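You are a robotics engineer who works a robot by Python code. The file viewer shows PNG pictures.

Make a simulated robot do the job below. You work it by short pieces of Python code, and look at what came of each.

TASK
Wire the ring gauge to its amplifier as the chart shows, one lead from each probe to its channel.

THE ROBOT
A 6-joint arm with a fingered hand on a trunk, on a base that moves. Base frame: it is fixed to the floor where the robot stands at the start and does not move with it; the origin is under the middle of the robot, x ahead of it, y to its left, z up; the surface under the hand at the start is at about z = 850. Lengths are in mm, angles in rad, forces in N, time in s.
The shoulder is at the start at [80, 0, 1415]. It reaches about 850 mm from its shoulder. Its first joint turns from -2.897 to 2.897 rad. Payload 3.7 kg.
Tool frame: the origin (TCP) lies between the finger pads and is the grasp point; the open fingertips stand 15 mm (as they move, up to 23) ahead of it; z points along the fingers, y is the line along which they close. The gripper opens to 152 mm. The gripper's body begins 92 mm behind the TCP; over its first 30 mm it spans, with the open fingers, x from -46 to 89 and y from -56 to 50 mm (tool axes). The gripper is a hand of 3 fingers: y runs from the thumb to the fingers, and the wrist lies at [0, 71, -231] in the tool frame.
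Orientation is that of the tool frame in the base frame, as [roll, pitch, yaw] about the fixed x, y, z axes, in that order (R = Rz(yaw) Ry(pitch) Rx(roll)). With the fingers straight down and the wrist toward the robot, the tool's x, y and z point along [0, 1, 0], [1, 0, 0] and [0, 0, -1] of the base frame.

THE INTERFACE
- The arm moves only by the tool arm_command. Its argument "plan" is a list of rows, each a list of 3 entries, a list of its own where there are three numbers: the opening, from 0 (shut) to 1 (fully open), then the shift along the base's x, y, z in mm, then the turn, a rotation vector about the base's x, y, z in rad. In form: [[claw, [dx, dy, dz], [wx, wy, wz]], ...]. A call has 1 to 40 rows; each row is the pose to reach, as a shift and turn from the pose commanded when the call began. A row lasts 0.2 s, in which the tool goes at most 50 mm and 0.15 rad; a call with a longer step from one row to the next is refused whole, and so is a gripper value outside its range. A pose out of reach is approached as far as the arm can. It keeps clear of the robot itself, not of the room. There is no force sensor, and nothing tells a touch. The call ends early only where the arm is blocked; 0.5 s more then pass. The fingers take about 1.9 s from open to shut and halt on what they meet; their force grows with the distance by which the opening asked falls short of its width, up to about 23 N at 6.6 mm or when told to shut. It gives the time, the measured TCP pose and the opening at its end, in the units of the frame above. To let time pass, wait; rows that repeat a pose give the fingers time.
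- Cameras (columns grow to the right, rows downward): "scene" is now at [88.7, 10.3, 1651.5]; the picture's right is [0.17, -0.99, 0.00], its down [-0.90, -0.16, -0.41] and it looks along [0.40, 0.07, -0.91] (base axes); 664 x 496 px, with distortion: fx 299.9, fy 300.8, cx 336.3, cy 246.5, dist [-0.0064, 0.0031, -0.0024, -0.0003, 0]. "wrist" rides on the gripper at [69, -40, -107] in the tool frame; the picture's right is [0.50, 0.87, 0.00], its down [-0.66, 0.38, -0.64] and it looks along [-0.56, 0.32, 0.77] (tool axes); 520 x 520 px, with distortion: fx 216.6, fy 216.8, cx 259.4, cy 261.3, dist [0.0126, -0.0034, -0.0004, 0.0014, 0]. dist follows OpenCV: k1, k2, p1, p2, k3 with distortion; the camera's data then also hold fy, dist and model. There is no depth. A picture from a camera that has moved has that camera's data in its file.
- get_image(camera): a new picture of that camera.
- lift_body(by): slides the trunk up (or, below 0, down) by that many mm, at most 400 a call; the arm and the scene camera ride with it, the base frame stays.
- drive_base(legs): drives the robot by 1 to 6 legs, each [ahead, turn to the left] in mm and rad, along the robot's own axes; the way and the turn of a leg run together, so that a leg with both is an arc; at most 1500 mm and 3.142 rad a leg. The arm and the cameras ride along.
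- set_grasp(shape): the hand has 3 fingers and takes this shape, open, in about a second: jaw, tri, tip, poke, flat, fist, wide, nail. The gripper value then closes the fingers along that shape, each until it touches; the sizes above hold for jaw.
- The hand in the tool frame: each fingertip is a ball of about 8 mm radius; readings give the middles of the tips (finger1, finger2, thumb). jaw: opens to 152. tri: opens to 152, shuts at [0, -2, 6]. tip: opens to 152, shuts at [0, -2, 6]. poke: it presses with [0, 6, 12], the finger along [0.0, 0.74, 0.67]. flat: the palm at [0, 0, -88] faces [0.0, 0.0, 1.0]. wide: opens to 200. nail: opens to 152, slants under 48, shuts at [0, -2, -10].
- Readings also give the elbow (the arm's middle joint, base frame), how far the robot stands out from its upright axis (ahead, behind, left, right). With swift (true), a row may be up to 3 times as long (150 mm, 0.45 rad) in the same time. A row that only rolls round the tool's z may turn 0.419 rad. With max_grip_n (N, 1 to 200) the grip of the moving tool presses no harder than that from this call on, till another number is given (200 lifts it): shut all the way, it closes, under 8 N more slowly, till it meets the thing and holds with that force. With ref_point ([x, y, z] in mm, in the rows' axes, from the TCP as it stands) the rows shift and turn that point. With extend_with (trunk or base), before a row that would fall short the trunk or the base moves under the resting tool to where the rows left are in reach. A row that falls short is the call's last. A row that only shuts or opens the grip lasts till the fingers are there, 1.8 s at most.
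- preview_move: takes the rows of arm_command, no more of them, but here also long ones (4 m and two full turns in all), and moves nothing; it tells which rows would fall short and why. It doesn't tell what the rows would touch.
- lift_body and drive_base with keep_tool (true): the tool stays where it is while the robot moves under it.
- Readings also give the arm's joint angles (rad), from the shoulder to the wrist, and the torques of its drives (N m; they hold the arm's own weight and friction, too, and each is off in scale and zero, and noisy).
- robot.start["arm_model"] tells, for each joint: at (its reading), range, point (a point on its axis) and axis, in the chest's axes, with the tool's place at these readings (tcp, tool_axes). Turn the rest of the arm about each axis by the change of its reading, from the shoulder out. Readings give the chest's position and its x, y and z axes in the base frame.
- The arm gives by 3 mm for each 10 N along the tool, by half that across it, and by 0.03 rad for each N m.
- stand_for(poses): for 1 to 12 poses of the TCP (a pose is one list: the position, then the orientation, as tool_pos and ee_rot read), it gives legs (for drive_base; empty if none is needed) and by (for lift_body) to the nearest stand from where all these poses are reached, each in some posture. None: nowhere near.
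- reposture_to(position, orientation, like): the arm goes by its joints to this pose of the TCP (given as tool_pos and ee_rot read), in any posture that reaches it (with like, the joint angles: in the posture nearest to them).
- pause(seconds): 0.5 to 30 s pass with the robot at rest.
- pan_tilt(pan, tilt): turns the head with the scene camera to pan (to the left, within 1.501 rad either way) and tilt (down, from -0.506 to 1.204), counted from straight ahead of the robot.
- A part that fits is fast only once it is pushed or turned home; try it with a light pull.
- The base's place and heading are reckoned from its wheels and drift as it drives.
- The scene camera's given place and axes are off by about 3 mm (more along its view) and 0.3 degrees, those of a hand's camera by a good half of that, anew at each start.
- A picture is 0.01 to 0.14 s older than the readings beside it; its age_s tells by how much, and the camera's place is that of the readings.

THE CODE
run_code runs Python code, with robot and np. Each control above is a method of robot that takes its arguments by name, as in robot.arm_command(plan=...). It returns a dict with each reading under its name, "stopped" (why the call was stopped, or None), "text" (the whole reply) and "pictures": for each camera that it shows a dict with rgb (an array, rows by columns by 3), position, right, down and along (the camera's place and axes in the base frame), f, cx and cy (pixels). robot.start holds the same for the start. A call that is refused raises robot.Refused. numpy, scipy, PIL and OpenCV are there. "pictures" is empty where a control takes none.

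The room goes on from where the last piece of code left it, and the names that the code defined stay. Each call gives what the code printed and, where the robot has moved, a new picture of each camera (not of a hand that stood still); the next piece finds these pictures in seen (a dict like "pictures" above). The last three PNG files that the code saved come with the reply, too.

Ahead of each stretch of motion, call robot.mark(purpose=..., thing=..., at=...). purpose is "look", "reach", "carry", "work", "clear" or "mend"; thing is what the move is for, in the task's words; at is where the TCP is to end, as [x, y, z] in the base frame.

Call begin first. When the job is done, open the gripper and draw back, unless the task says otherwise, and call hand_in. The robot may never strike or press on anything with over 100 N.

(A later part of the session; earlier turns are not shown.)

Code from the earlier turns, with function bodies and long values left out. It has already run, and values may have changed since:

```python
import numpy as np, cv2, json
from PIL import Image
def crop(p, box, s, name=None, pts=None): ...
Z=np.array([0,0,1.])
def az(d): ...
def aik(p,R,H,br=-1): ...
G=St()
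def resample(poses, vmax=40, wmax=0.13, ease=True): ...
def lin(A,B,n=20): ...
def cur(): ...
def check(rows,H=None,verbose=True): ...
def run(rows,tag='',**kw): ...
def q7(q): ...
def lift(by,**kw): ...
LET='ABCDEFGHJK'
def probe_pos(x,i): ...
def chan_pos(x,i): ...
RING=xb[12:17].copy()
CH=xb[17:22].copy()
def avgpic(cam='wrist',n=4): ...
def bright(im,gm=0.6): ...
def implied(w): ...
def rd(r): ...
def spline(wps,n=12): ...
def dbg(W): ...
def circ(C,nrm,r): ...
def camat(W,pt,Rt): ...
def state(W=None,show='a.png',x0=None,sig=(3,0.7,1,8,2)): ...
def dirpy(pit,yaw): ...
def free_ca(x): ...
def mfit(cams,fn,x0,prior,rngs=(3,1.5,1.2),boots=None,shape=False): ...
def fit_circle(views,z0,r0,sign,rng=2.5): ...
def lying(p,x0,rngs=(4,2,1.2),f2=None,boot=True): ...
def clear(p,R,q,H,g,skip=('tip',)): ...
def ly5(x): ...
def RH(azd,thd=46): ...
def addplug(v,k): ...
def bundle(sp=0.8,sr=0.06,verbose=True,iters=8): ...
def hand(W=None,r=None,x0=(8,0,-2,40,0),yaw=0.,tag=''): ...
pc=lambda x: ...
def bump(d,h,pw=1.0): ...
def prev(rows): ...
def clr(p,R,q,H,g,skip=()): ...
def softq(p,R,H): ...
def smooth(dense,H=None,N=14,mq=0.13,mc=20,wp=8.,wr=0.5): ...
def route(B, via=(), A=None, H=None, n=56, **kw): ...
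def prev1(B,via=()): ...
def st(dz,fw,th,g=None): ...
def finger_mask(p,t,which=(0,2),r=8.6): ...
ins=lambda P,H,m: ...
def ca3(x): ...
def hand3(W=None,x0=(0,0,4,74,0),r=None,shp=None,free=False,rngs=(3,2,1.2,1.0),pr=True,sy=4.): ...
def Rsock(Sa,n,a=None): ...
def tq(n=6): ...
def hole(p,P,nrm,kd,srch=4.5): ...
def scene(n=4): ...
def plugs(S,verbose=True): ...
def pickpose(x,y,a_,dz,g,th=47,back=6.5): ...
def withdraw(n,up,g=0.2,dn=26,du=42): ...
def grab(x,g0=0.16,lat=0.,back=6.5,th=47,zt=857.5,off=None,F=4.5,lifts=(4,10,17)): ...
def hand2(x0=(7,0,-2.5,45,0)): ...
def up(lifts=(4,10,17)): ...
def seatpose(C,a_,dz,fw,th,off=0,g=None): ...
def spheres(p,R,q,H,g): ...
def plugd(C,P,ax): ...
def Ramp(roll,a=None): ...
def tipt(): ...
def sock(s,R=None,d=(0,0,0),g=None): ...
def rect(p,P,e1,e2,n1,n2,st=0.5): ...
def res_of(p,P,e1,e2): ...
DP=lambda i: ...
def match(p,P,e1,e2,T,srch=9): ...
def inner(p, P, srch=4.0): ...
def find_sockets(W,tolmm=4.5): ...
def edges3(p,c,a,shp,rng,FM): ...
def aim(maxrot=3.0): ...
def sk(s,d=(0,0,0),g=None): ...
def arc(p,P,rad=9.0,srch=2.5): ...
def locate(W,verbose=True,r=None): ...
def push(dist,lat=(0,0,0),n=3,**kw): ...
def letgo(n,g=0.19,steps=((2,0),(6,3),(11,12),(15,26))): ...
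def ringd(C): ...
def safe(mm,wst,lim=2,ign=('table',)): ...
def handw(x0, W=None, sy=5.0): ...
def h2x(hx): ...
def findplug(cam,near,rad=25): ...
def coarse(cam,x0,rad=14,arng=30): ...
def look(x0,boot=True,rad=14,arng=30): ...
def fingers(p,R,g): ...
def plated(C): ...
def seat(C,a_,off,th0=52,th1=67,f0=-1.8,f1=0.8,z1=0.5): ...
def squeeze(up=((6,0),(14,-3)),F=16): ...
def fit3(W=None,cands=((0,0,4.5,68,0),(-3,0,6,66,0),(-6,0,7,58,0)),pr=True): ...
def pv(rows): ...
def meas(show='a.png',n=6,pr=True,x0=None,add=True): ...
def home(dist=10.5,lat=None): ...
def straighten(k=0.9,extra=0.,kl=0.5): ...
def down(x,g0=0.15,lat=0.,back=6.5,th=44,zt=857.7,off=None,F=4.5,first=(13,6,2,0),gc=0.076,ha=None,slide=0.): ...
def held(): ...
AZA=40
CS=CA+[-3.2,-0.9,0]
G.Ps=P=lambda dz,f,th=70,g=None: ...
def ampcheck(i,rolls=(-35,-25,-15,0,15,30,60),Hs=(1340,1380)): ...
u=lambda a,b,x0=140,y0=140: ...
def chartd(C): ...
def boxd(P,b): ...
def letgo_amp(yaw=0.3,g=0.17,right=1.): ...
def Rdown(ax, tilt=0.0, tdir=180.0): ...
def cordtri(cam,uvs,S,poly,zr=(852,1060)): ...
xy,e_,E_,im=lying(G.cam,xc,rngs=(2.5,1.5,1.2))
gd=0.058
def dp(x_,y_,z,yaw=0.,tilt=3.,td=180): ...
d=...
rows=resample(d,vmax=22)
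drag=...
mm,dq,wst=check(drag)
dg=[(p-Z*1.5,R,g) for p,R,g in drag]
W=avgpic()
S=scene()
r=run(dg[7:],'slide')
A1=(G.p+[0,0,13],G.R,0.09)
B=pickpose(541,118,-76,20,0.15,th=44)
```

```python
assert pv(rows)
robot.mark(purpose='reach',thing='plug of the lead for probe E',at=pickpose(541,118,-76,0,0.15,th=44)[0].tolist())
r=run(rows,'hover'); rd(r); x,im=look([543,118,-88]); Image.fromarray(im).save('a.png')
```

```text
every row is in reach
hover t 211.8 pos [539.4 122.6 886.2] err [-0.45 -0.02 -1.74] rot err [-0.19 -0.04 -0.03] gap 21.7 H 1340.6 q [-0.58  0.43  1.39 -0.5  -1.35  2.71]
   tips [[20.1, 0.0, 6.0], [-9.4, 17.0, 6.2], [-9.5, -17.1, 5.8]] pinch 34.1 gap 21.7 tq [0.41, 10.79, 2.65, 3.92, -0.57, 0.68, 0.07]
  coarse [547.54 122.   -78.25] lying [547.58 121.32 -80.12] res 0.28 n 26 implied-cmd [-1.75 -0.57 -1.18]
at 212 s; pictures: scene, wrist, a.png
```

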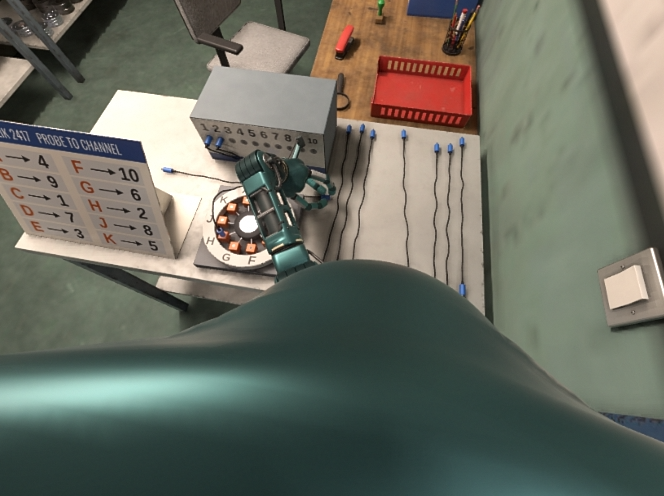

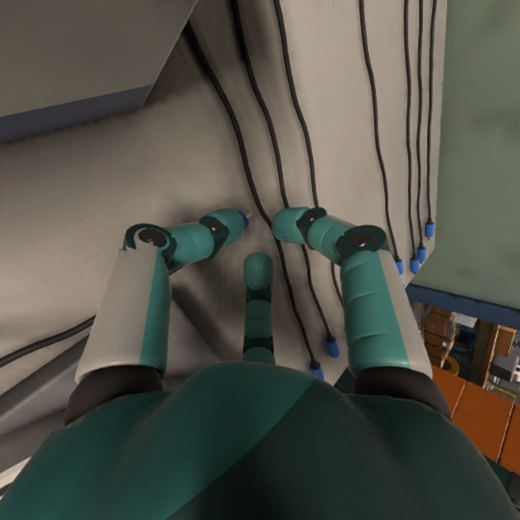

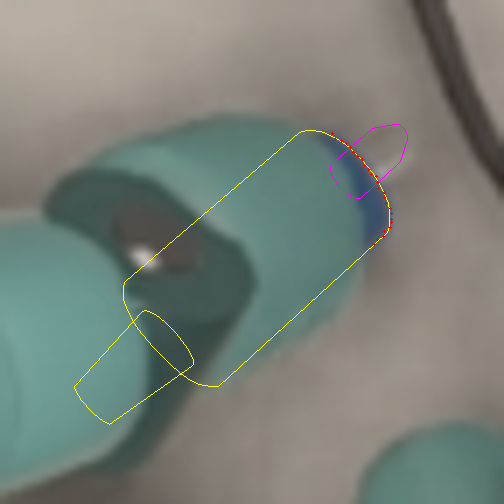

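```python
import inspect
print(G.p, G.g, G.H)
from PIL import Image
a=robot.get_image(camera='wrist'); b=robot.get_image(camera='scene')
print(a.keys())
```

```text
[539.85 122.62 887.94] 0.15 1340.6
crop (p, box, s, name=None, pts=None)
Kof (p)
Rof (p)
ray (p, uv)
onz (p, uv, z)
onplane (p, uv, P0, n)
proj (p, P)
tri (obs)
sb (u, v)
wc (u, v)
cz (box, s, u, v)
P (dz, f, th=70, g=None)
Rtool (r)
tips (r)
st (dz, fw, th, g=None)
rodr (a, t)
fk (q, H=1414.0, full=False)
ik (p, R, q, H=1414.0, lim=True, it=60)
allik (p, R, H)
graspR (a, nn, th, P)
az (d)
wrap (x)
ang (ax, a, b)
aik (p, R, H, br=-1)
hr (p, R, mm=0.03)
boxd (P, b)
spheres (p, R, q, H, g)
clear (p, R, q, H, g, skip=('tip',))
jq (r)
smooth (dense, H=None, N=14, mq=0.13, mc=20, wp=8.0, wr=0.5)
resample (poses, vmax=40, wmax=0.13, ease=True)
lin (A, B, n=20)
cur ()
check (rows, H=None, verbose=True)
toplan (rows)
run (rows, tag='', **kw)
jpath (B, H=None, n=40, blend=1.0, qa=None, A=None)
jcheck (qa, qb, H, g)
note (tag, r, pics=None)
setcmd (r, p=None, R=None)
eul (R)
q7 (q)
f1 (uv, off)
snap (tag, cams=('wrist', 'scene'))
blue (p)
undist (p, uv)
blobs (p, thr=28, amin=12)
contour (p, m, n=60)
cylpts (c, a, L=None, r=None)
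sdist (p, npts, c, a, L=None, r=None)
nearblob (p, P, maxd=25)
fit_table (views, P, azd, z=None, dims=False)
lift (by, **kw)
Mtool (rho)
tcp_for (M, R, rho=17)
disc_refine (p, P, nrm, rad, kind, uv0=None, it=4)
probe_pos (x, i)
chan_pos (x, i)
addp (v, i, uv0=None)
addc (v, i, uv0=None)
adj (p, m, d=None)
bundle (sp=0.8, sr=0.06, verbose=True, iters=8)
overlay (p, c, a, half=28, s=10, L=None, r=None, pts=None, extra=None)
avgpic (cam='wrist', n=4)
bright (im, gm=0.6)
samp (img, xy)
isblue (c)
isteal (c)
outline (p, m=None, P=None, f2uv=None)
resid (p, n, kind, c, a, L=None, r=None)
fit_lying (ps, P, azd, z=None, dims=False, show=None)
implied (w)
toolcam (w)
ulz (P)
edgefit (p, c, a, free, prior=None, rng=2.5, iters=3, f2uv=None, L=None, r=None)
lying (p, x0, rngs=(4, 2, 1.2), f2=None, boot=True)
ball (p, C, r=8)
rd (r)
spline (wps, n=12)
RH (azd, thd=46)
A (*x)
pv (rows)
addall (v, kinds='pc', tol=1.2, minq=3)
frame_of (a)
part_pts (c, a, shp, part)
hull2 (q)
hdist (p, npts, P)
edges (p, c, a, shp, rng=2.0, boot=True, f2=None)
eres (p, E, n, c, a, shp)
pfit (p, fn, x0, prior, rngs=(3, 1.5, 1.2), boot=True, f2=None, shp=None, rear=False, be=True)
ov (p, c, a, E=None, half=36, s=7, extra=None, gm=0.6)
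take (xb)
hand_ca (x)
inhand (W, r=None, x0=(7, 0, -3, 46, 0), sig=(3, 0.7, 2, 8, 3), rngs=(3.5, 2, 1.2, 1.2), lat=None)
boot_end (p, c, a, shp, rng=3.0)
locate (W, verbose=True, r=None)
plugpts (c, a)
dbg (W)
find_sockets (W, tolmm=4.5)
circ (C, nrm, r)
camat (W, pt, Rt)
state (W=None, show='a.png', x0=None, sig=(3, 0.7, 1, 8, 2))
dirpy (pit, yaw)
free_ca (x)
mfit (cams, fn, x0, prior, rngs=(3, 1.5, 1.2), boots=None, shape=False)
fit_circle (views, z0, r0, sign, rng=2.5)
ly5 (x)
addplug (v, k)
hand (W=None, r=None, x0=(8, 0, -2, 40, 0), yaw=0.0, tag='')
u (a, b, x0=140, y0=140)
pc (x)
bump (d, h, pw=1.0)
prev (rows)
clr (p, R, q, H, g, skip=())
softq (p, R, H)
route (B, via=(), A=None, H=None, n=56, **kw)
_pm (**given)
prev1 (B, via=())
finger_mask (p, t, which=(0, 2), r=8.6)
ins (P, H, m)
edges3 (p, c, a, shp, rng, FM)
ca3 (x)
hand3 (W=None, x0=(0, 0, 4, 74, 0), r=None, shp=None, free=False, rngs=(3, 2, 1.2, 1.0), pr=True, sy=4.0)
Rsock (Sa, n, a=None)
sock (s, R=None, d=(0, 0, 0), g=None)
meas (show='a.png', n=6, pr=True, x0=None, add=True)
sk (s, d=(0, 0, 0), g=None)
tq (n=6)
hole (p, P, nrm, kd, srch=4.5)
scene (n=4)
plugs (S, verbose=True)
pickpose (x, y, a_, dz, g, th=47, back=6.5)
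withdraw (n, up, g=0.2, dn=26, du=42)
look (x0, boot=True, rad=14, arng=30)
grab (x, g0=0.16, lat=0.0, back=6.5, th=47, zt=857.5, off=None, F=4.5, lifts=(4, 10, 17))
hand2 (x0=(7, 0, -2.5, 45, 0))
up (lifts=(4, 10, 17))
seatpose (C, a_, dz, fw, th, off=0, g=None)
seat (C, a_, off, th0=52, th1=67, f0=-1.8, f1=0.8, z1=0.5)
plugd (C, P, ax)
Ramp (roll, a=None)
tipt ()
rect (p, P, e1, e2, n1, n2, st=0.5)
res_of (p, P, e1, e2)
DP (i)
match (p, P, e1, e2, T, srch=9)
inner (p, P, srch=4.0)
aim (maxrot=3.0)
arc (p, P, rad=9.0, srch=2.5)
push (dist, lat=(0, 0, 0), n=3, **kw)
letgo (n, g=0.19, steps=((2, 0), (6, 3), (11, 12), (15, 26)))
ringd (C)
safe (mm, wst, lim=2, ign=('table',))
handw (x0, W=None, sy=5.0)
h2x (hx)
findplug (cam, near, rad=25)
coarse (cam, x0, rad=14, arng=30)
fingers (p, R, g)
plated (C)
squeeze (up=((6, 0), (14, -3)), F=16)
fit3 (W=None, cands=((0, 0, 4.5, 68, 0), (-3, 0, 6, 66, 0), (-6, 0, 7, 58, 0)), pr=True)
home (dist=10.5, lat=None)
straighten (k=0.9, extra=0.0, kl=0.5)
held ()
ampcheck (i, rolls=(-35, -25, -15, 0, 15, 30, 60), Hs=(1340, 1380))
chartd (C)
_boxd0 (P, b)
letgo_amp (yaw=0.3, g=0.17, right=1.0)
Rdown (ax, tilt=0.0, tdir=180.0)
cordtri (cam, uvs, S, poly, zr=(852, 1060))
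dp (x_, y_, z, yaw=0.0, tilt=3.0, td=180)
dict_keys(['stopped', 'text', 'taken', 'pictures'])
at 212 s; pictures: none, as the robot has not moved
```

```python
S=scene(); W=avgpic()
crop(S,(0,0,664,496),2,'s.png'); Image.fromarray(bright(crop(W,(0,0,520,520),2),0.7)).save('w.png')
```

```text
at 212 s; pictures: s.png, w.png
```

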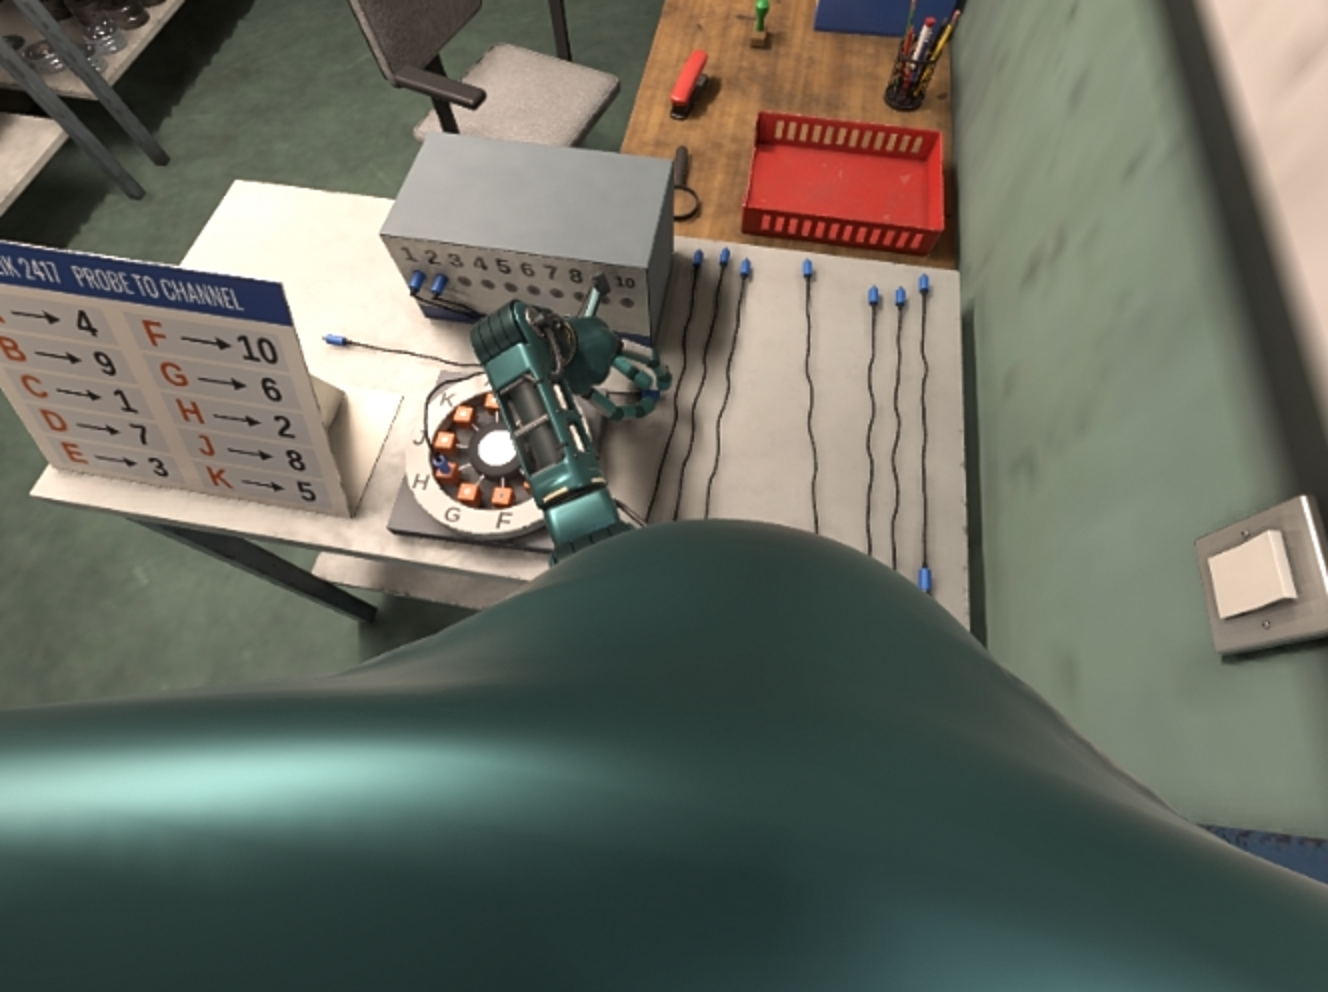

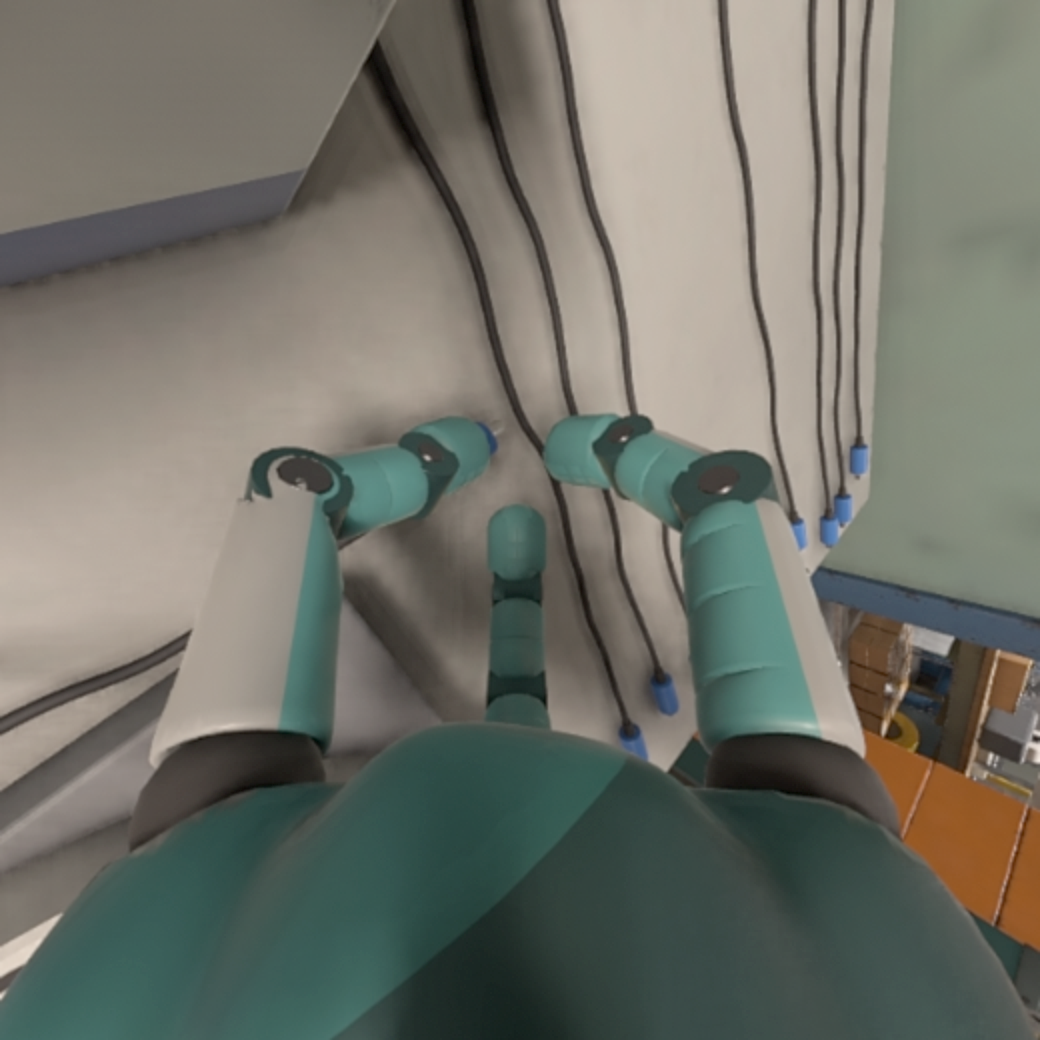

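```python
off=G.pt-G.p; print(off)
B=pickpose(546.5,121,-76,11,0.15,th=44,back=7); B=(B[0]-np.r_[off[:2],0],B[1],B[2])
rows=resample(lin(cur(),B),vmax=8); mm,dq,wst=check(rows); safe(mm,wst)
r=run(rows,'in'); x,im=look([546.5,121,-85]); Image.fromarray(im).save('a.png')
Image.fromarray(bright(crop(G.W,(190,170,330,300),6),0.6)).save('w.png')
```

```text
[-1.75 -0.57 -1.18]
rows 2 margin 0.27 max dq 0.04 q end [-0.57  0.46  1.31 -0.5  -1.3   2.73] {'amp': (3, 'cam', 1), 'table': (11, 'knuck', 1), 'plate': (13, 'fing', 1), 'ring': (18, 'fing', 1), 'p2': (28, 'palm', 0)}
in t 212.6 pos [546.7 127.2 877.3] err [-0.28  0.53 -1.64] rot err [-0.26  0.02  0.13] gap 21.7 H 1340.6 q [-0.58  0.46  1.31 -0.51 -1.3   2.73]
  coarse [548.   122.18 -84.21] lying [547.71 121.97 -82.82] res 0.18 n 101 implied-cmd [-1.3   0.54 -0.17]
at 213 s; pictures: scene, wrist, a.png, w.png
```

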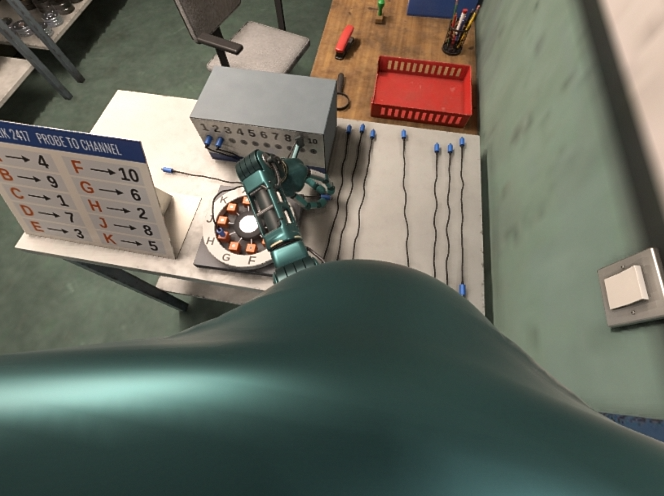

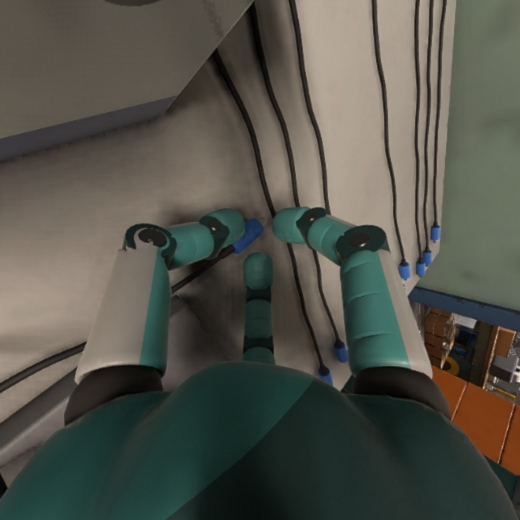

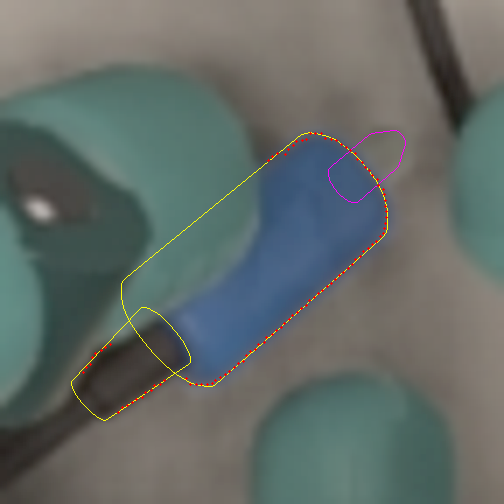

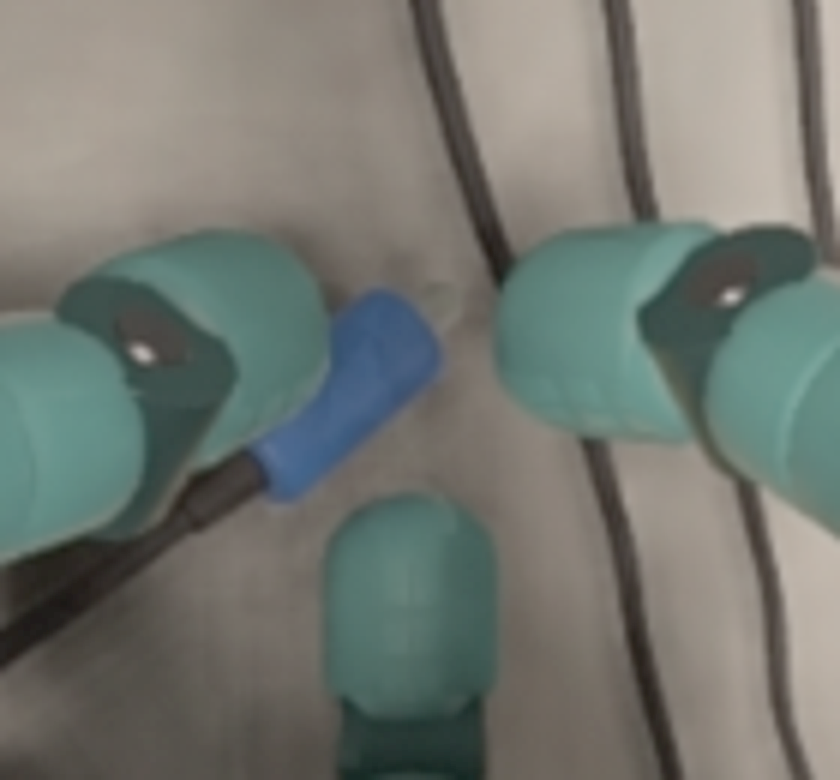

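```python
r=down(x,g0=0.15,back=7.8,th=43,ha=-75.5,first=(6,2,0))
hx,im=handw(h2x([7.8,0,-2.5,43,0]),W=G.Wp); Image.fromarray(im).save('a.png')
```

```text
pinch t 214.5 pos [547.7 127.8 869.4] err [-0.72  0.14  0.73] rot err [-0.08 -0.24  0.08] gap 14.1 H 1340.6 q [-0.57  0.46  1.29 -0.49 -1.27  2.73]
   tips [[7.6, -0.4, 4.9], [-8.4, 13.6, 5.8], [-7.7, -11.9, 5.3]] pinch 25.6 gap 14.1 tq [0.85, 9.96, 1.97, 3.2, -0.05, 0.13, 0.2]
  x3 [-11.49   0.42  12.12  41.82   5.99] res 0.19 n 37/39 tipdist [13.75 13.1  12.91] delta -2.6 back 9.8 pin [13.43  3.92 28.29]
at 214 s; pictures: scene, wrist, a.png
```

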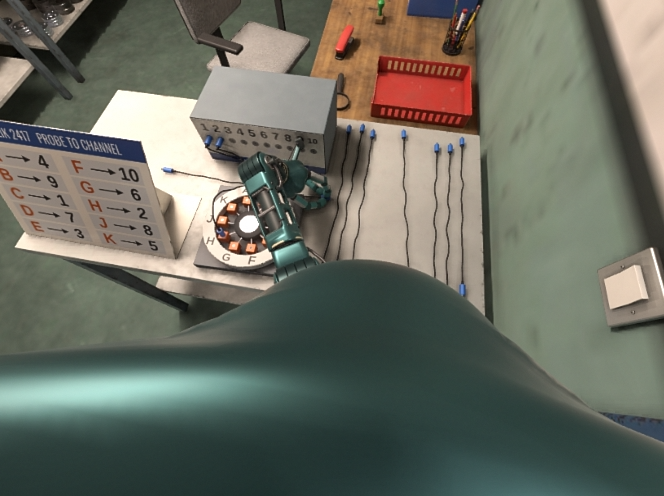

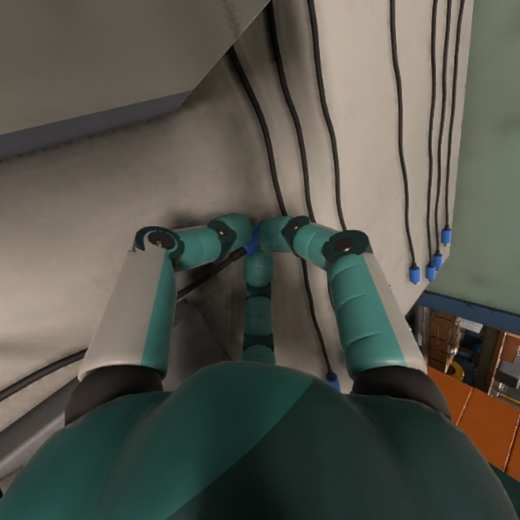

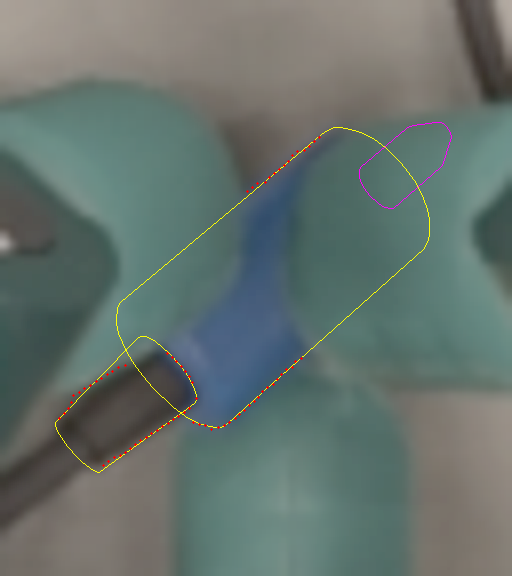

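```python
robot.mark(purpose='carry',thing='plug of lead for probe E',at=[float(v) for v in seatpose(CS,AZA,18,-2,52)[0]])
up((4,10,17)); hx,im=handw(G.x3); Image.fromarray(im).save('a.png'); held()
off=np.array([-2.5,-0.5,-0.3]); B=seatpose(CS,AZA,18,-2,52,off)
A=(G.p+[0,0,60],G.R,G.g)
for via in ([(555,110,1000),(590,115,1040)],):
    d=route(B,via=via,A=A,H=1400.6); rows=resample(d); check(rows,H=1400.6)
    print(np.array([k[0] for k in rows]).round())
```

```text
lift t 215.5 pos [547.9 127.7 884. ] err [-0.52  0.04 -1.67] rot err [-0.23  0.02  0.17] gap 13.4 H 1340.6 q [-0.57  0.46  1.35 -0.48 -1.32  2.7 ]
   tips [[10.1, -0.7, 3.6], [-8.4, 13.6, 5.8], [-7.1, -13.0, 5.4]] pinch 26.7 gap 13.4 tq [0.44, 11.21, 1.65, 4.03, -0.62, 0.52, 0.08]
  x3 [-11.76   0.07  12.33  42.75   7.21] res 0.14 n 46/46 tipdist [16.81 13.38 13.85] delta -3.0 back 9.6 pin [12.89  4.32 28.78]
rows 18 margin 0.06 max dq 0.16 q end [ 0.03  0.56  1.45  0.83 -1.95  0.38] {'amp': (18, 'knuck', 17)}
[[ 548.  125.  952.]
 [ 549.  119.  964.]
 [ 550.  115.  976.]
 [ 552.  112.  986.]
 [ 554.  111.  995.]
 [ 556.  110. 1004.]
 [ 560.  111. 1014.]
 [ 566.  112. 1023.]
 [ 573.  113. 1031.]
 [ 580.  114. 1037.]
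 [ 587.  115. 1040.]
 [ 593.  117. 1040.]
 [ 599.  119. 1040.]
 [ 606.  122. 1040.]
 [ 612.  126. 1040.]
 [ 619.  130. 1039.]
 [ 623.  133. 1039.]
 [ 626.  135. 1038.]]
at 215 s; pictures: scene, wrist, a.png
```

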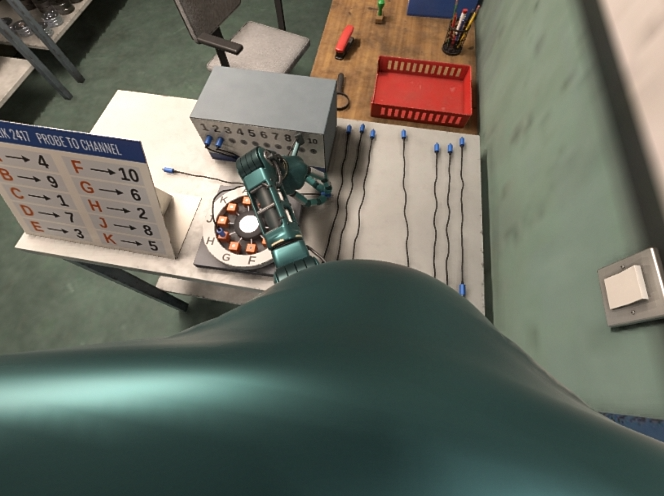

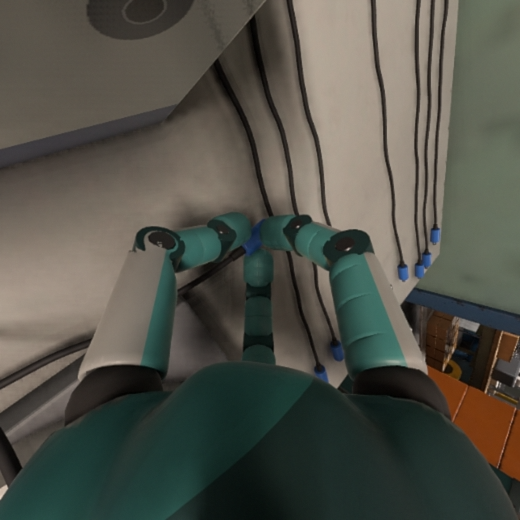

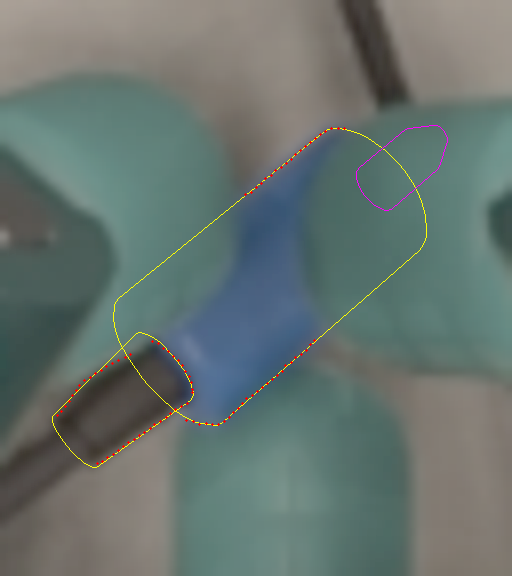

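```python
lift(60)
rows=resample(route(B,via=[(555,110,1000),(590,115,1040)])); mm,dq,wst=check(rows); safe(mm,wst); pv(rows)
r=run(rows,'to corner'); rd(r); hx,im=handw(G.x3); Image.fromarray(im).save('a.png'); pt,Rt=implied(G.W); print(pt-G.p); held()
```

```text
lift None [ 0.08  0.74 -0.87] 1398.8 [-0.57  0.46  1.35 -0.48 -1.33  2.7 ]
rows 18 margin 0.06 max dq 0.16 q end [ 0.03  0.56  1.45  0.83 -1.95  0.38] {'amp': (18, 'knuck', 17)}
every row is in reach
to corner t 221.0 pos [ 625.2  135.4 1035.3] err [-0.62  0.81 -3.19] rot err [-0.06 -0.   -0.09] gap 12.6 H 1398.9 q [ 0.03  0.56  1.45  0.83 -1.95  0.38]
   tips [[10.1, -0.7, 3.6], [-8.4, 13.6, 5.8], [-7.1, -13.0, 5.4]] pinch 26.7 gap 12.6 tq [1.54, 11.8, 1.88, 3.56, 1.04, 0.71, 0.09]
  x3 [-13.75   0.49  14.26  39.7    7.05] res 0.32 n 43/34 tipdist [17.4  13.05 14.77] delta -4.2 back 9.9 pin [13.55  4.88 28.67]
[-0.6   0.05 -2.77]
at 221 s; pictures: scene, wrist, a.png
```

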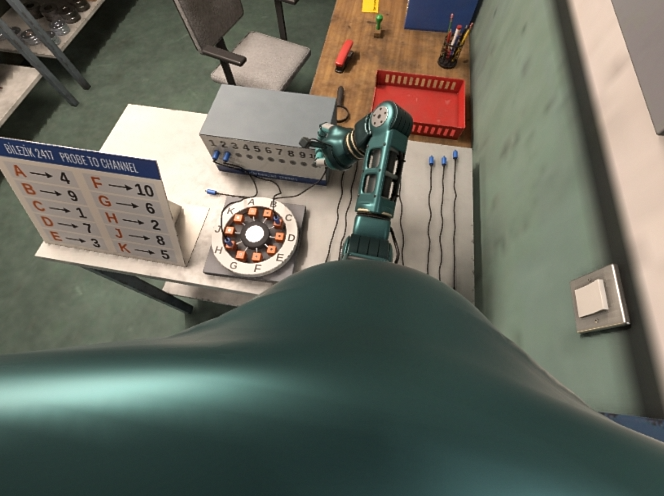

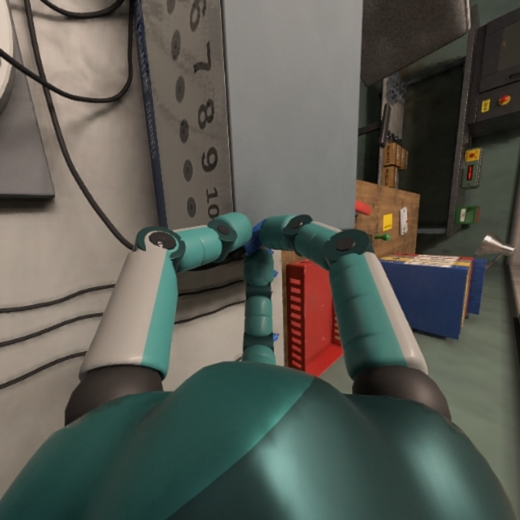

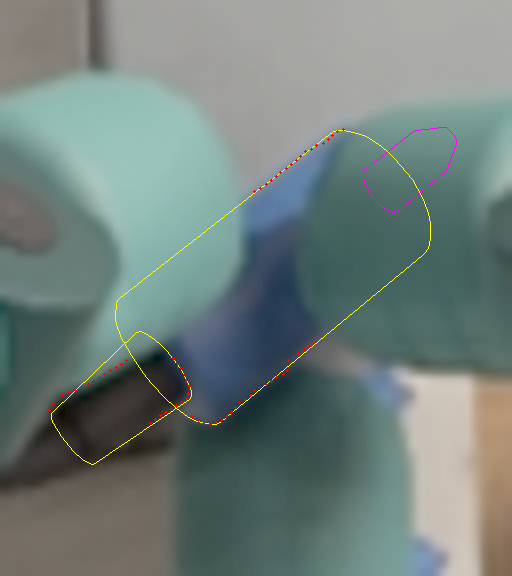

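```python
robot.mark(purpose='work',thing='plug of lead for probe E: set it firmly in the fingers',at=[float(v) for v in seatpose(CS,AZA,0,0.8,69)[0]])
off=np.array([-2.0,-0.3,-0.4])
r=seat(CS,AZA,off,f0=-1.8,f1=0.8,z1=-0.7,th1=69); x,im=fit3(); Image.fromarray(im).save('a.png'); print(implied(G.W)[0]-G.p)
```

```text
touch t 221.9 pos [ 624.3  132.8 1030.3] err [-1.04 -1.61  0.92] rot err [-0.09  0.14 -0.03] gap 13.0 H 1398.9 q [ 0.04  0.54  1.44  0.83 -1.93  0.36]
press t 223.2 pos [ 624.1  132.9 1019.3] err [-1.13 -1.42 -0.09] rot err [-0.11  0.14  0.24] gap 13.5 H 1397.6 q [ 0.1   0.42  1.42  0.97 -1.71  0.08]
   tips [[14.5, 0.4, 6.2], [-7.8, 13.9, 5.3], [-7.7, -13.8, 5.9]] pinch 27.7 gap 13.5 tq [1.69, 10.16, 1.8, 4.04, 1.07, 0.54, 0.06]
  x3 [-0.62  0.78  6.44 68.11  7.98] res 0.22 n 70/51 tipdist [13.96 14.87 15.5 ] pin tip [ 9.7   4.66 31.67] 
[ 0.82 -0.07 -0.34]
at 224 s; pictures: scene, wrist, a.png
```

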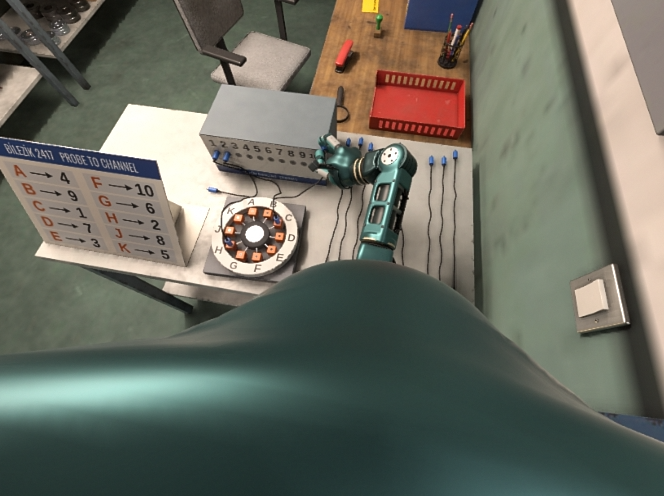

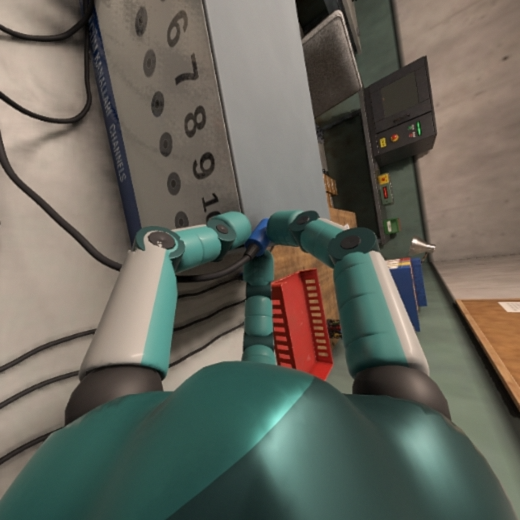

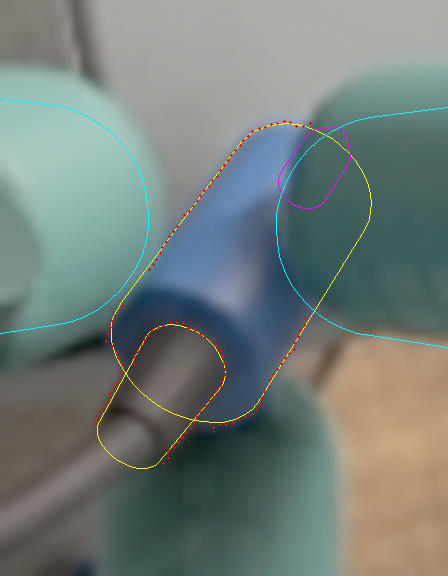

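```python
r=squeeze(F=19); G.TL=[np.array(r['fingertips'])]; x,im=hand3(x0=G.x3); Image.fromarray(im).save('a.png')
for i in range(10): print(LET[i],probe_pos(RING,i).round(),i+1,chan_pos(CH,i).round())
S=scene(); plugs(S); crop(S,(170,80,480,300),4,'s.png')
```

```text
squeeze t 225.3 pos [ 623.3  133.4 1032.8] err [ 0.36  1.01 -1.29] rot err [-0.18  0.19  0.16] gap 14.0 H 1397.7 q [ 0.1   0.42  1.47  0.98 -1.74  0.12]
   tips [[12.6, -0.4, 5.1], [-6.1, 11.6, 5.0], [-6.4, -11.8, 5.2]] pinch 23.4 gap 14.0 tq [0.82, 11.17, 1.76, 3.55, 1.34, 0.66, 0.11]
  x3 [-0.01  0.39  3.64 71.31  6.75] res 0.27 n 48/49 tipdist [12.3  12.72 13.11] pin tip [ 7.99  3.34 29.65] 
A [479. 319. 897.] 1 [626. 453. 945.]
B [481. 275. 897.] 2 [626. 421. 945.]
C [457. 240. 897.] 3 [626. 389. 945.]
D [416. 225. 897.] 4 [626. 357. 945.]
E [375. 236. 897.] 5 [627. 325. 945.]
F [348. 270. 897.] 6 [627. 294. 945.]
G [346. 313. 897.] 7 [627. 262. 945.]
H [370. 349. 897.] 8 [627. 230. 945.]
J [411. 364. 897.] 9 [627. 198. 945.]
K [452. 352. 897.] 10 [627. 166. 945.]
  px [360.5 140.7] at 820 54 az 0
  px [370.2 145.5] at 805 20 az 0
  px [215.2 154.8] at 682 512 az 11
  px [454.6 153.9] at 816 -255 az -4
  px [225.9 156.2] at 682 476 az 2
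  px [430.9 160. ] at 778 -180 az -0
  px [443.5 160.2] at 784 -220 az -1
  px [217.5 191.1] at 549 459 az 79
at 226 s; pictures: scene, wrist, a.png, s.png
```

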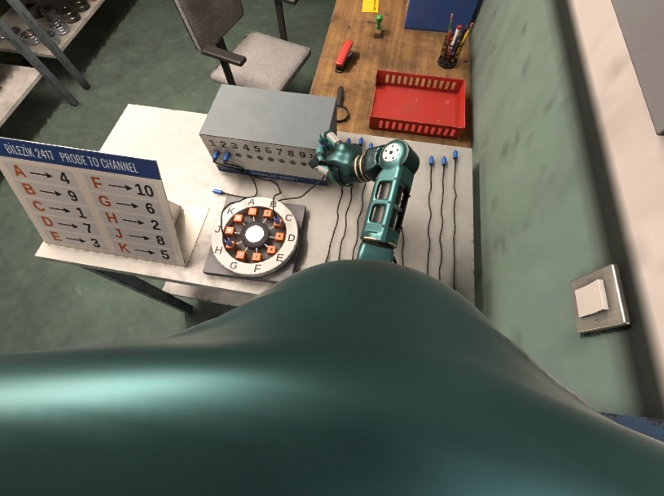

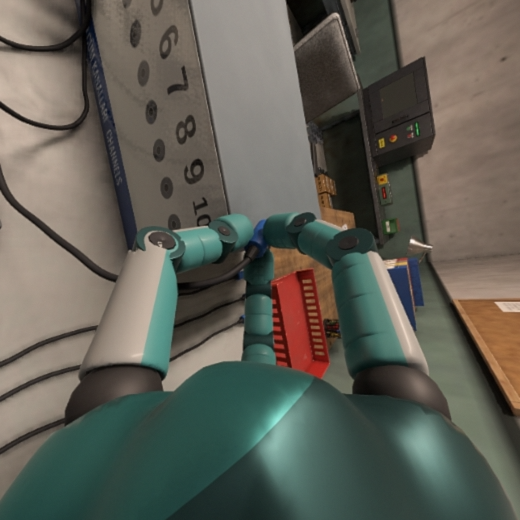

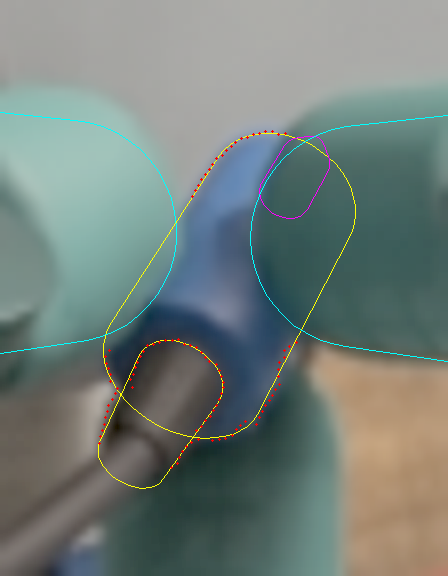

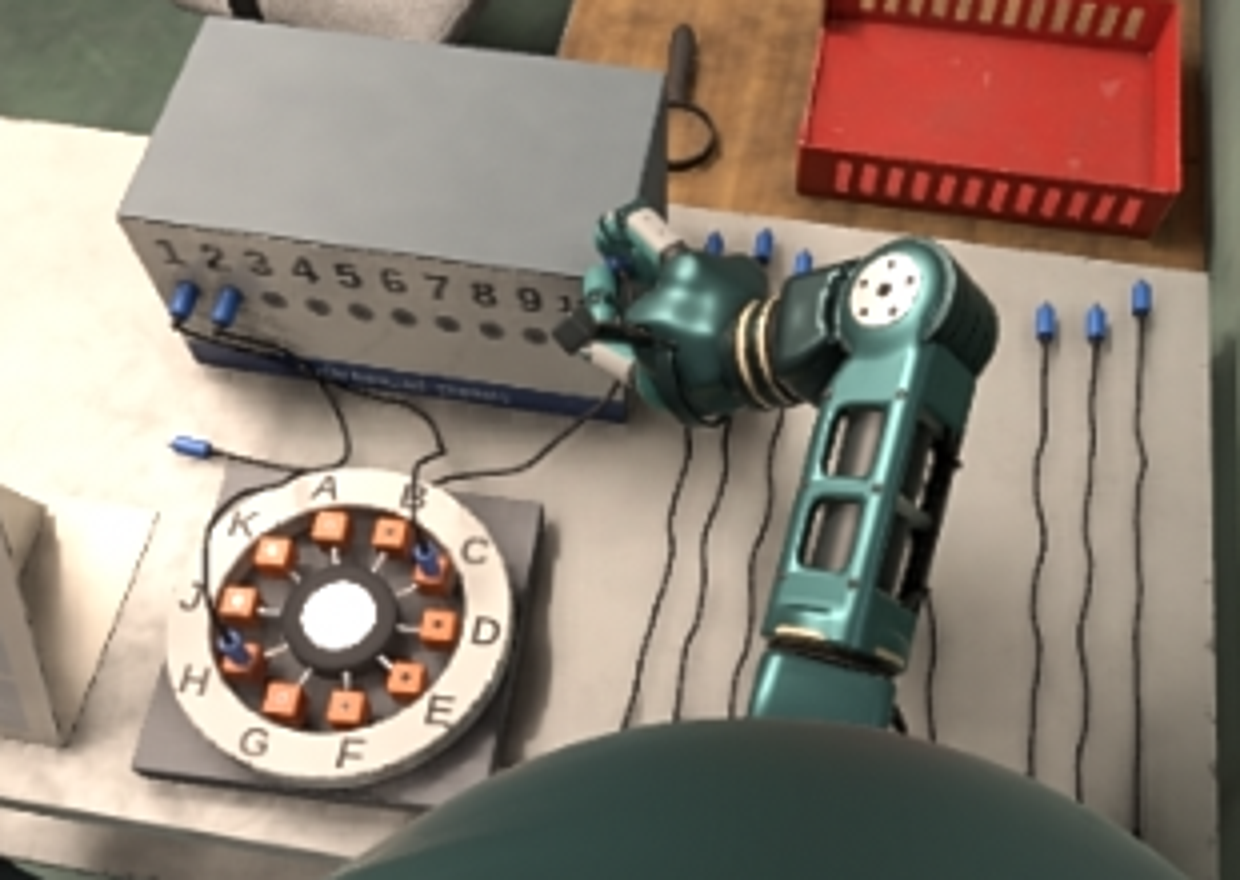

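```python
G.x3h=G.x3.copy()
for a_,th in ((-50,60),(-60,55),(-40,55)):
    B=(np.array([578,-200,975.]),RH(a_,th),0.); q,m=aik(B[0],B[1],G.H); print(a_,th,q,m,{k:v for k,v in clear(B[0],B[1],q,G.H,0).items() if v[0]<80})
for p_ in ([585,110,1370],[620,-40,1375]):
  for a_,th in ((0,69),(-30,69),(-30,90),(0,100),(-30,50)):
    B=(np.array(p_,float),RH(a_,th),0.); q,m=aik(B[0],B[1],G.H); print(p_,a_,th,q,m)
R=Rsock(-Z,az(-140)); p=probe_pos(RING,4)+Z*8-R@tipt()
for H in (1340,1400,1430): 
    q,m=aik(p,R,H); print('E',H,p,q,m,{k:v for k,v in clear(p,R,q,H,0).items() if v[0]<60})
```

```text
-50 60 [ 0.29  0.16  1.75  0.21 -1.09  1.29] 0.81907896675897 {}
-60 55 [ 0.23  0.24  1.71  0.06 -1.15  1.57] 0.8549121829858022 {}
-40 55 [ 0.4   0.2   1.76  0.43 -1.29  1.07] 0.7201871065702854 {}
[585, 110, 1370] 0 69 [-0.16  0.93  2.3   0.63 -2.26  1.48] -0.24829767668448044
[585, 110, 1370] -30 69 [-0.49  0.94  2.17 -0.26 -2.16  1.42] -0.1500988186898331
[585, 110, 1370] -30 90 [-0.56  0.68  2.28 -0.44 -1.73  1.24] 0.2755304229889912
[585, 110, 1370] 0 100 [-0.18  0.5   2.46  0.42 -1.58  0.97] 0.10659799621168142
[585, 110, 1370] -30 50 [-0.37  1.13  1.98  0.07 -2.37  1.75] -0.36575172852746407
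[620, -40, 1375] 0 69 [ 0.29  0.96  2.11  1.   -2.15  1.35] -0.14173405541542827
[620, -40, 1375] -30 69 [-0.03  0.95  2.19  0.2  -2.18  1.41] -0.17441252739165636
[620, -40, 1375] -30 90 [-0.07  0.68  2.33  0.03 -1.77  1.15] 0.23425710333328809
[620, -40, 1375] 0 100 [ 0.32  0.57  2.28  0.9  -1.57  0.82] 0.2878995421703867
[620, -40, 1375] -30 50 [ 0.04  1.15  1.93  0.46 -2.35  1.71] -0.3423284921040626
E 1340 [372.93 234.89 935.41] [-0.99  0.06  2.17 -0.88 -1.66 -2.05] 0.34914673952603437 {'plate': (48, 'knuck'), 'ring': (28, 'knuck'), 'p2': (51, 'knuck')}
E 1400 [372.93 234.89 935.41] [-0.99 -0.01  2.01 -0.88 -1.51 -1.87] 0.4989532897242299 {'plate': (48, 'knuck'), 'ring': (28, 'knuck'), 'p2': (51, 'knuck')}
E 1430 [372.93 234.89 935.41] [-0.99 -0.03  1.91 -0.89 -1.44 -1.78] 0.5715186870947555 {'plate': (48, 'knuck'), 'ring': (28, 'knuck'), 'p2': (51, 'knuck')}
at 226 s; pictures: none, as the robot has not moved
```

```python
B=(np.array([578,-200,975.]),RH(-50,60),0.)
robot.mark(purpose='carry',thing='lead for probe E: draw it out from under the finished leads',at=[float(v) for v in B[0]])
rows=resample(route(B,via=[(600,95,1040),(582,-40,1010)]),vmax=32); mm,dq,wst=check(rows); safe(mm,wst); pv(rows)
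r=run(rows,'draw'); x,im=hand3(x0=G.x3)
S=scene(); plugs(S); crop(S,(170,80,480,300),4,'s.png')
```

```text
rows 14 margin 0.27 max dq 0.16 q end [ 0.29  0.16  1.75  0.21 -1.09  1.29] {'amp': (21, 'knuck', 0)}
every row is in reach
draw t 228.9 pos [ 577.4 -200.9  972.7] err [-0.6 -0.9 -2.3] rot err [ 0.12 -0.11  0.17] gap 12.9 H 1397.7 q [ 0.29  0.16  1.75  0.23 -1.08  1.28]
  x3 [-1.27  0.75  5.01 70.57  7.84] res 0.21 n 42/47 tipdist [12.34 13.18 13.21] pin tip [ 7.47  4.37 30.77] 
  px [360.6 140.6] at 820 54 az 4
  px [370.2 146.2] at 802 20 az 4
  px [399.6 146.5] at 817 -76 az 3
  px [215.4 154.5] at 683 512 az 4
  px [454.6 153.9] at 816 -255 az -4
  px [225.9 156.1] at 682 476 az 8
  px [430.9 160. ] at 778 -180 az -0
  px [443.5 160.2] at 784 -220 az -1
  px [447.8 192.6] at 662 -236 az 14
at 229 s; pictures: scene, wrist, s.png
```

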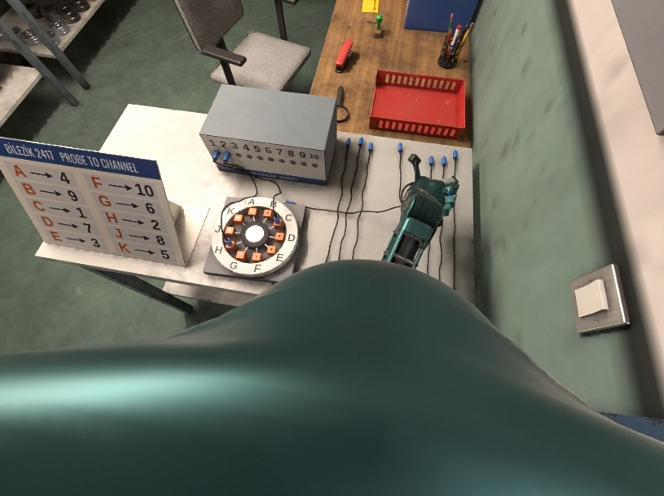

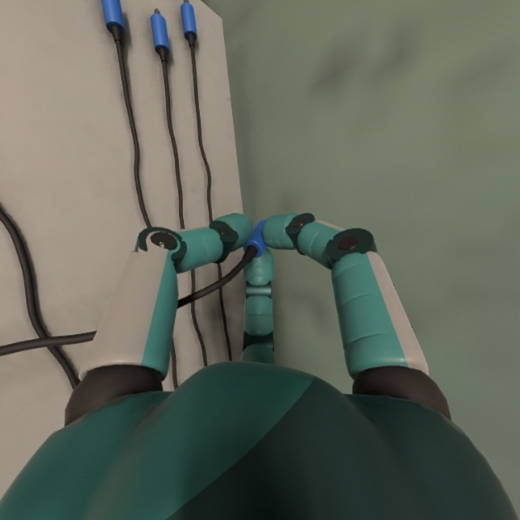

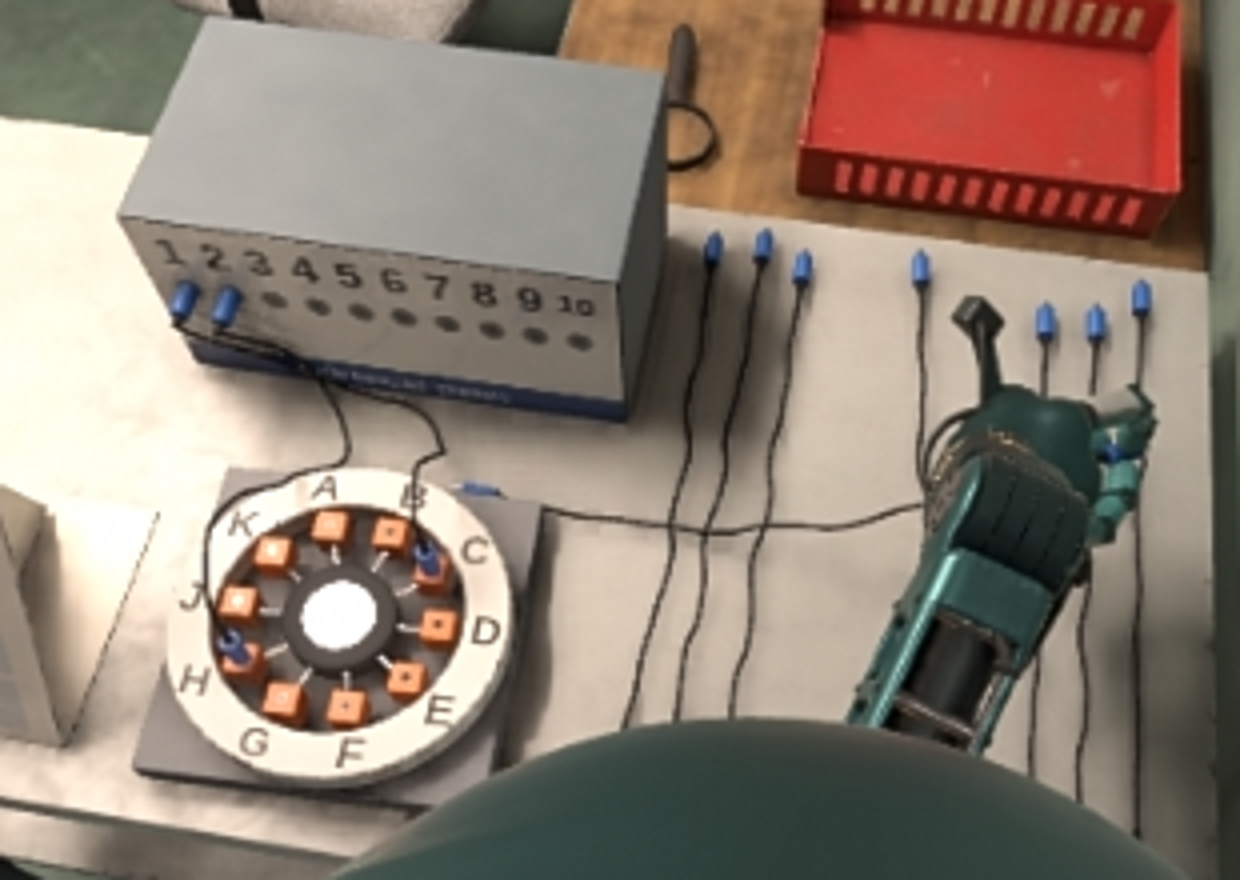

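```python
wps=[cur(),(np.array([574,-150,1130.]),RH(-45,75),0.),(np.array([570,-20,1270.]),RH(-35,88),0.),(np.array([572,85,1345.]),RH(-28,95),0.),(np.array([590,60,1385.]),RH(-25,97),0.),(np.array([615,-40,1385.]),RH(-25,95),0.)]
d=spline(wps); n=len(d); rows=resample(d,vmax=30)
mm,dq,wst=check(rows); safe(mm,wst); pv(rows)
robot.mark(purpose='carry',thing='lead for probe E: bring its other plug to the free part of the table',at=[615.,-40.,1385.])
r=run(rows,'fish')
S=scene(); plugs(S); crop(S,(200,0,664,340),2.5,'s.png')
```

```text
rows 23 margin 0.14 max dq 0.12 q end [-0.01  0.64  2.38  0.16 -1.71  1.08] {}
every row is in reach
fish t 234.2 pos [ 615.4  -40.2 1384.5] err [ 0.4 -0.2 -0.5] rot err [ 0.05 -0.12  0.09] gap 12.6 H 1397.7 q [-0.01  0.63  2.38  0.17 -1.7   1.08]
  px [215.4 154.4] at 683 512 az 7
  px [454.6 153.9] at 816 -255 az -4
  px [226.  156.1] at 682 476 az 7
  px [430.9 160. ] at 778 -180 az -0
  px [443.5 160.2] at 784 -220 az -1
at 235 s; pictures: scene, wrist, s.png
```

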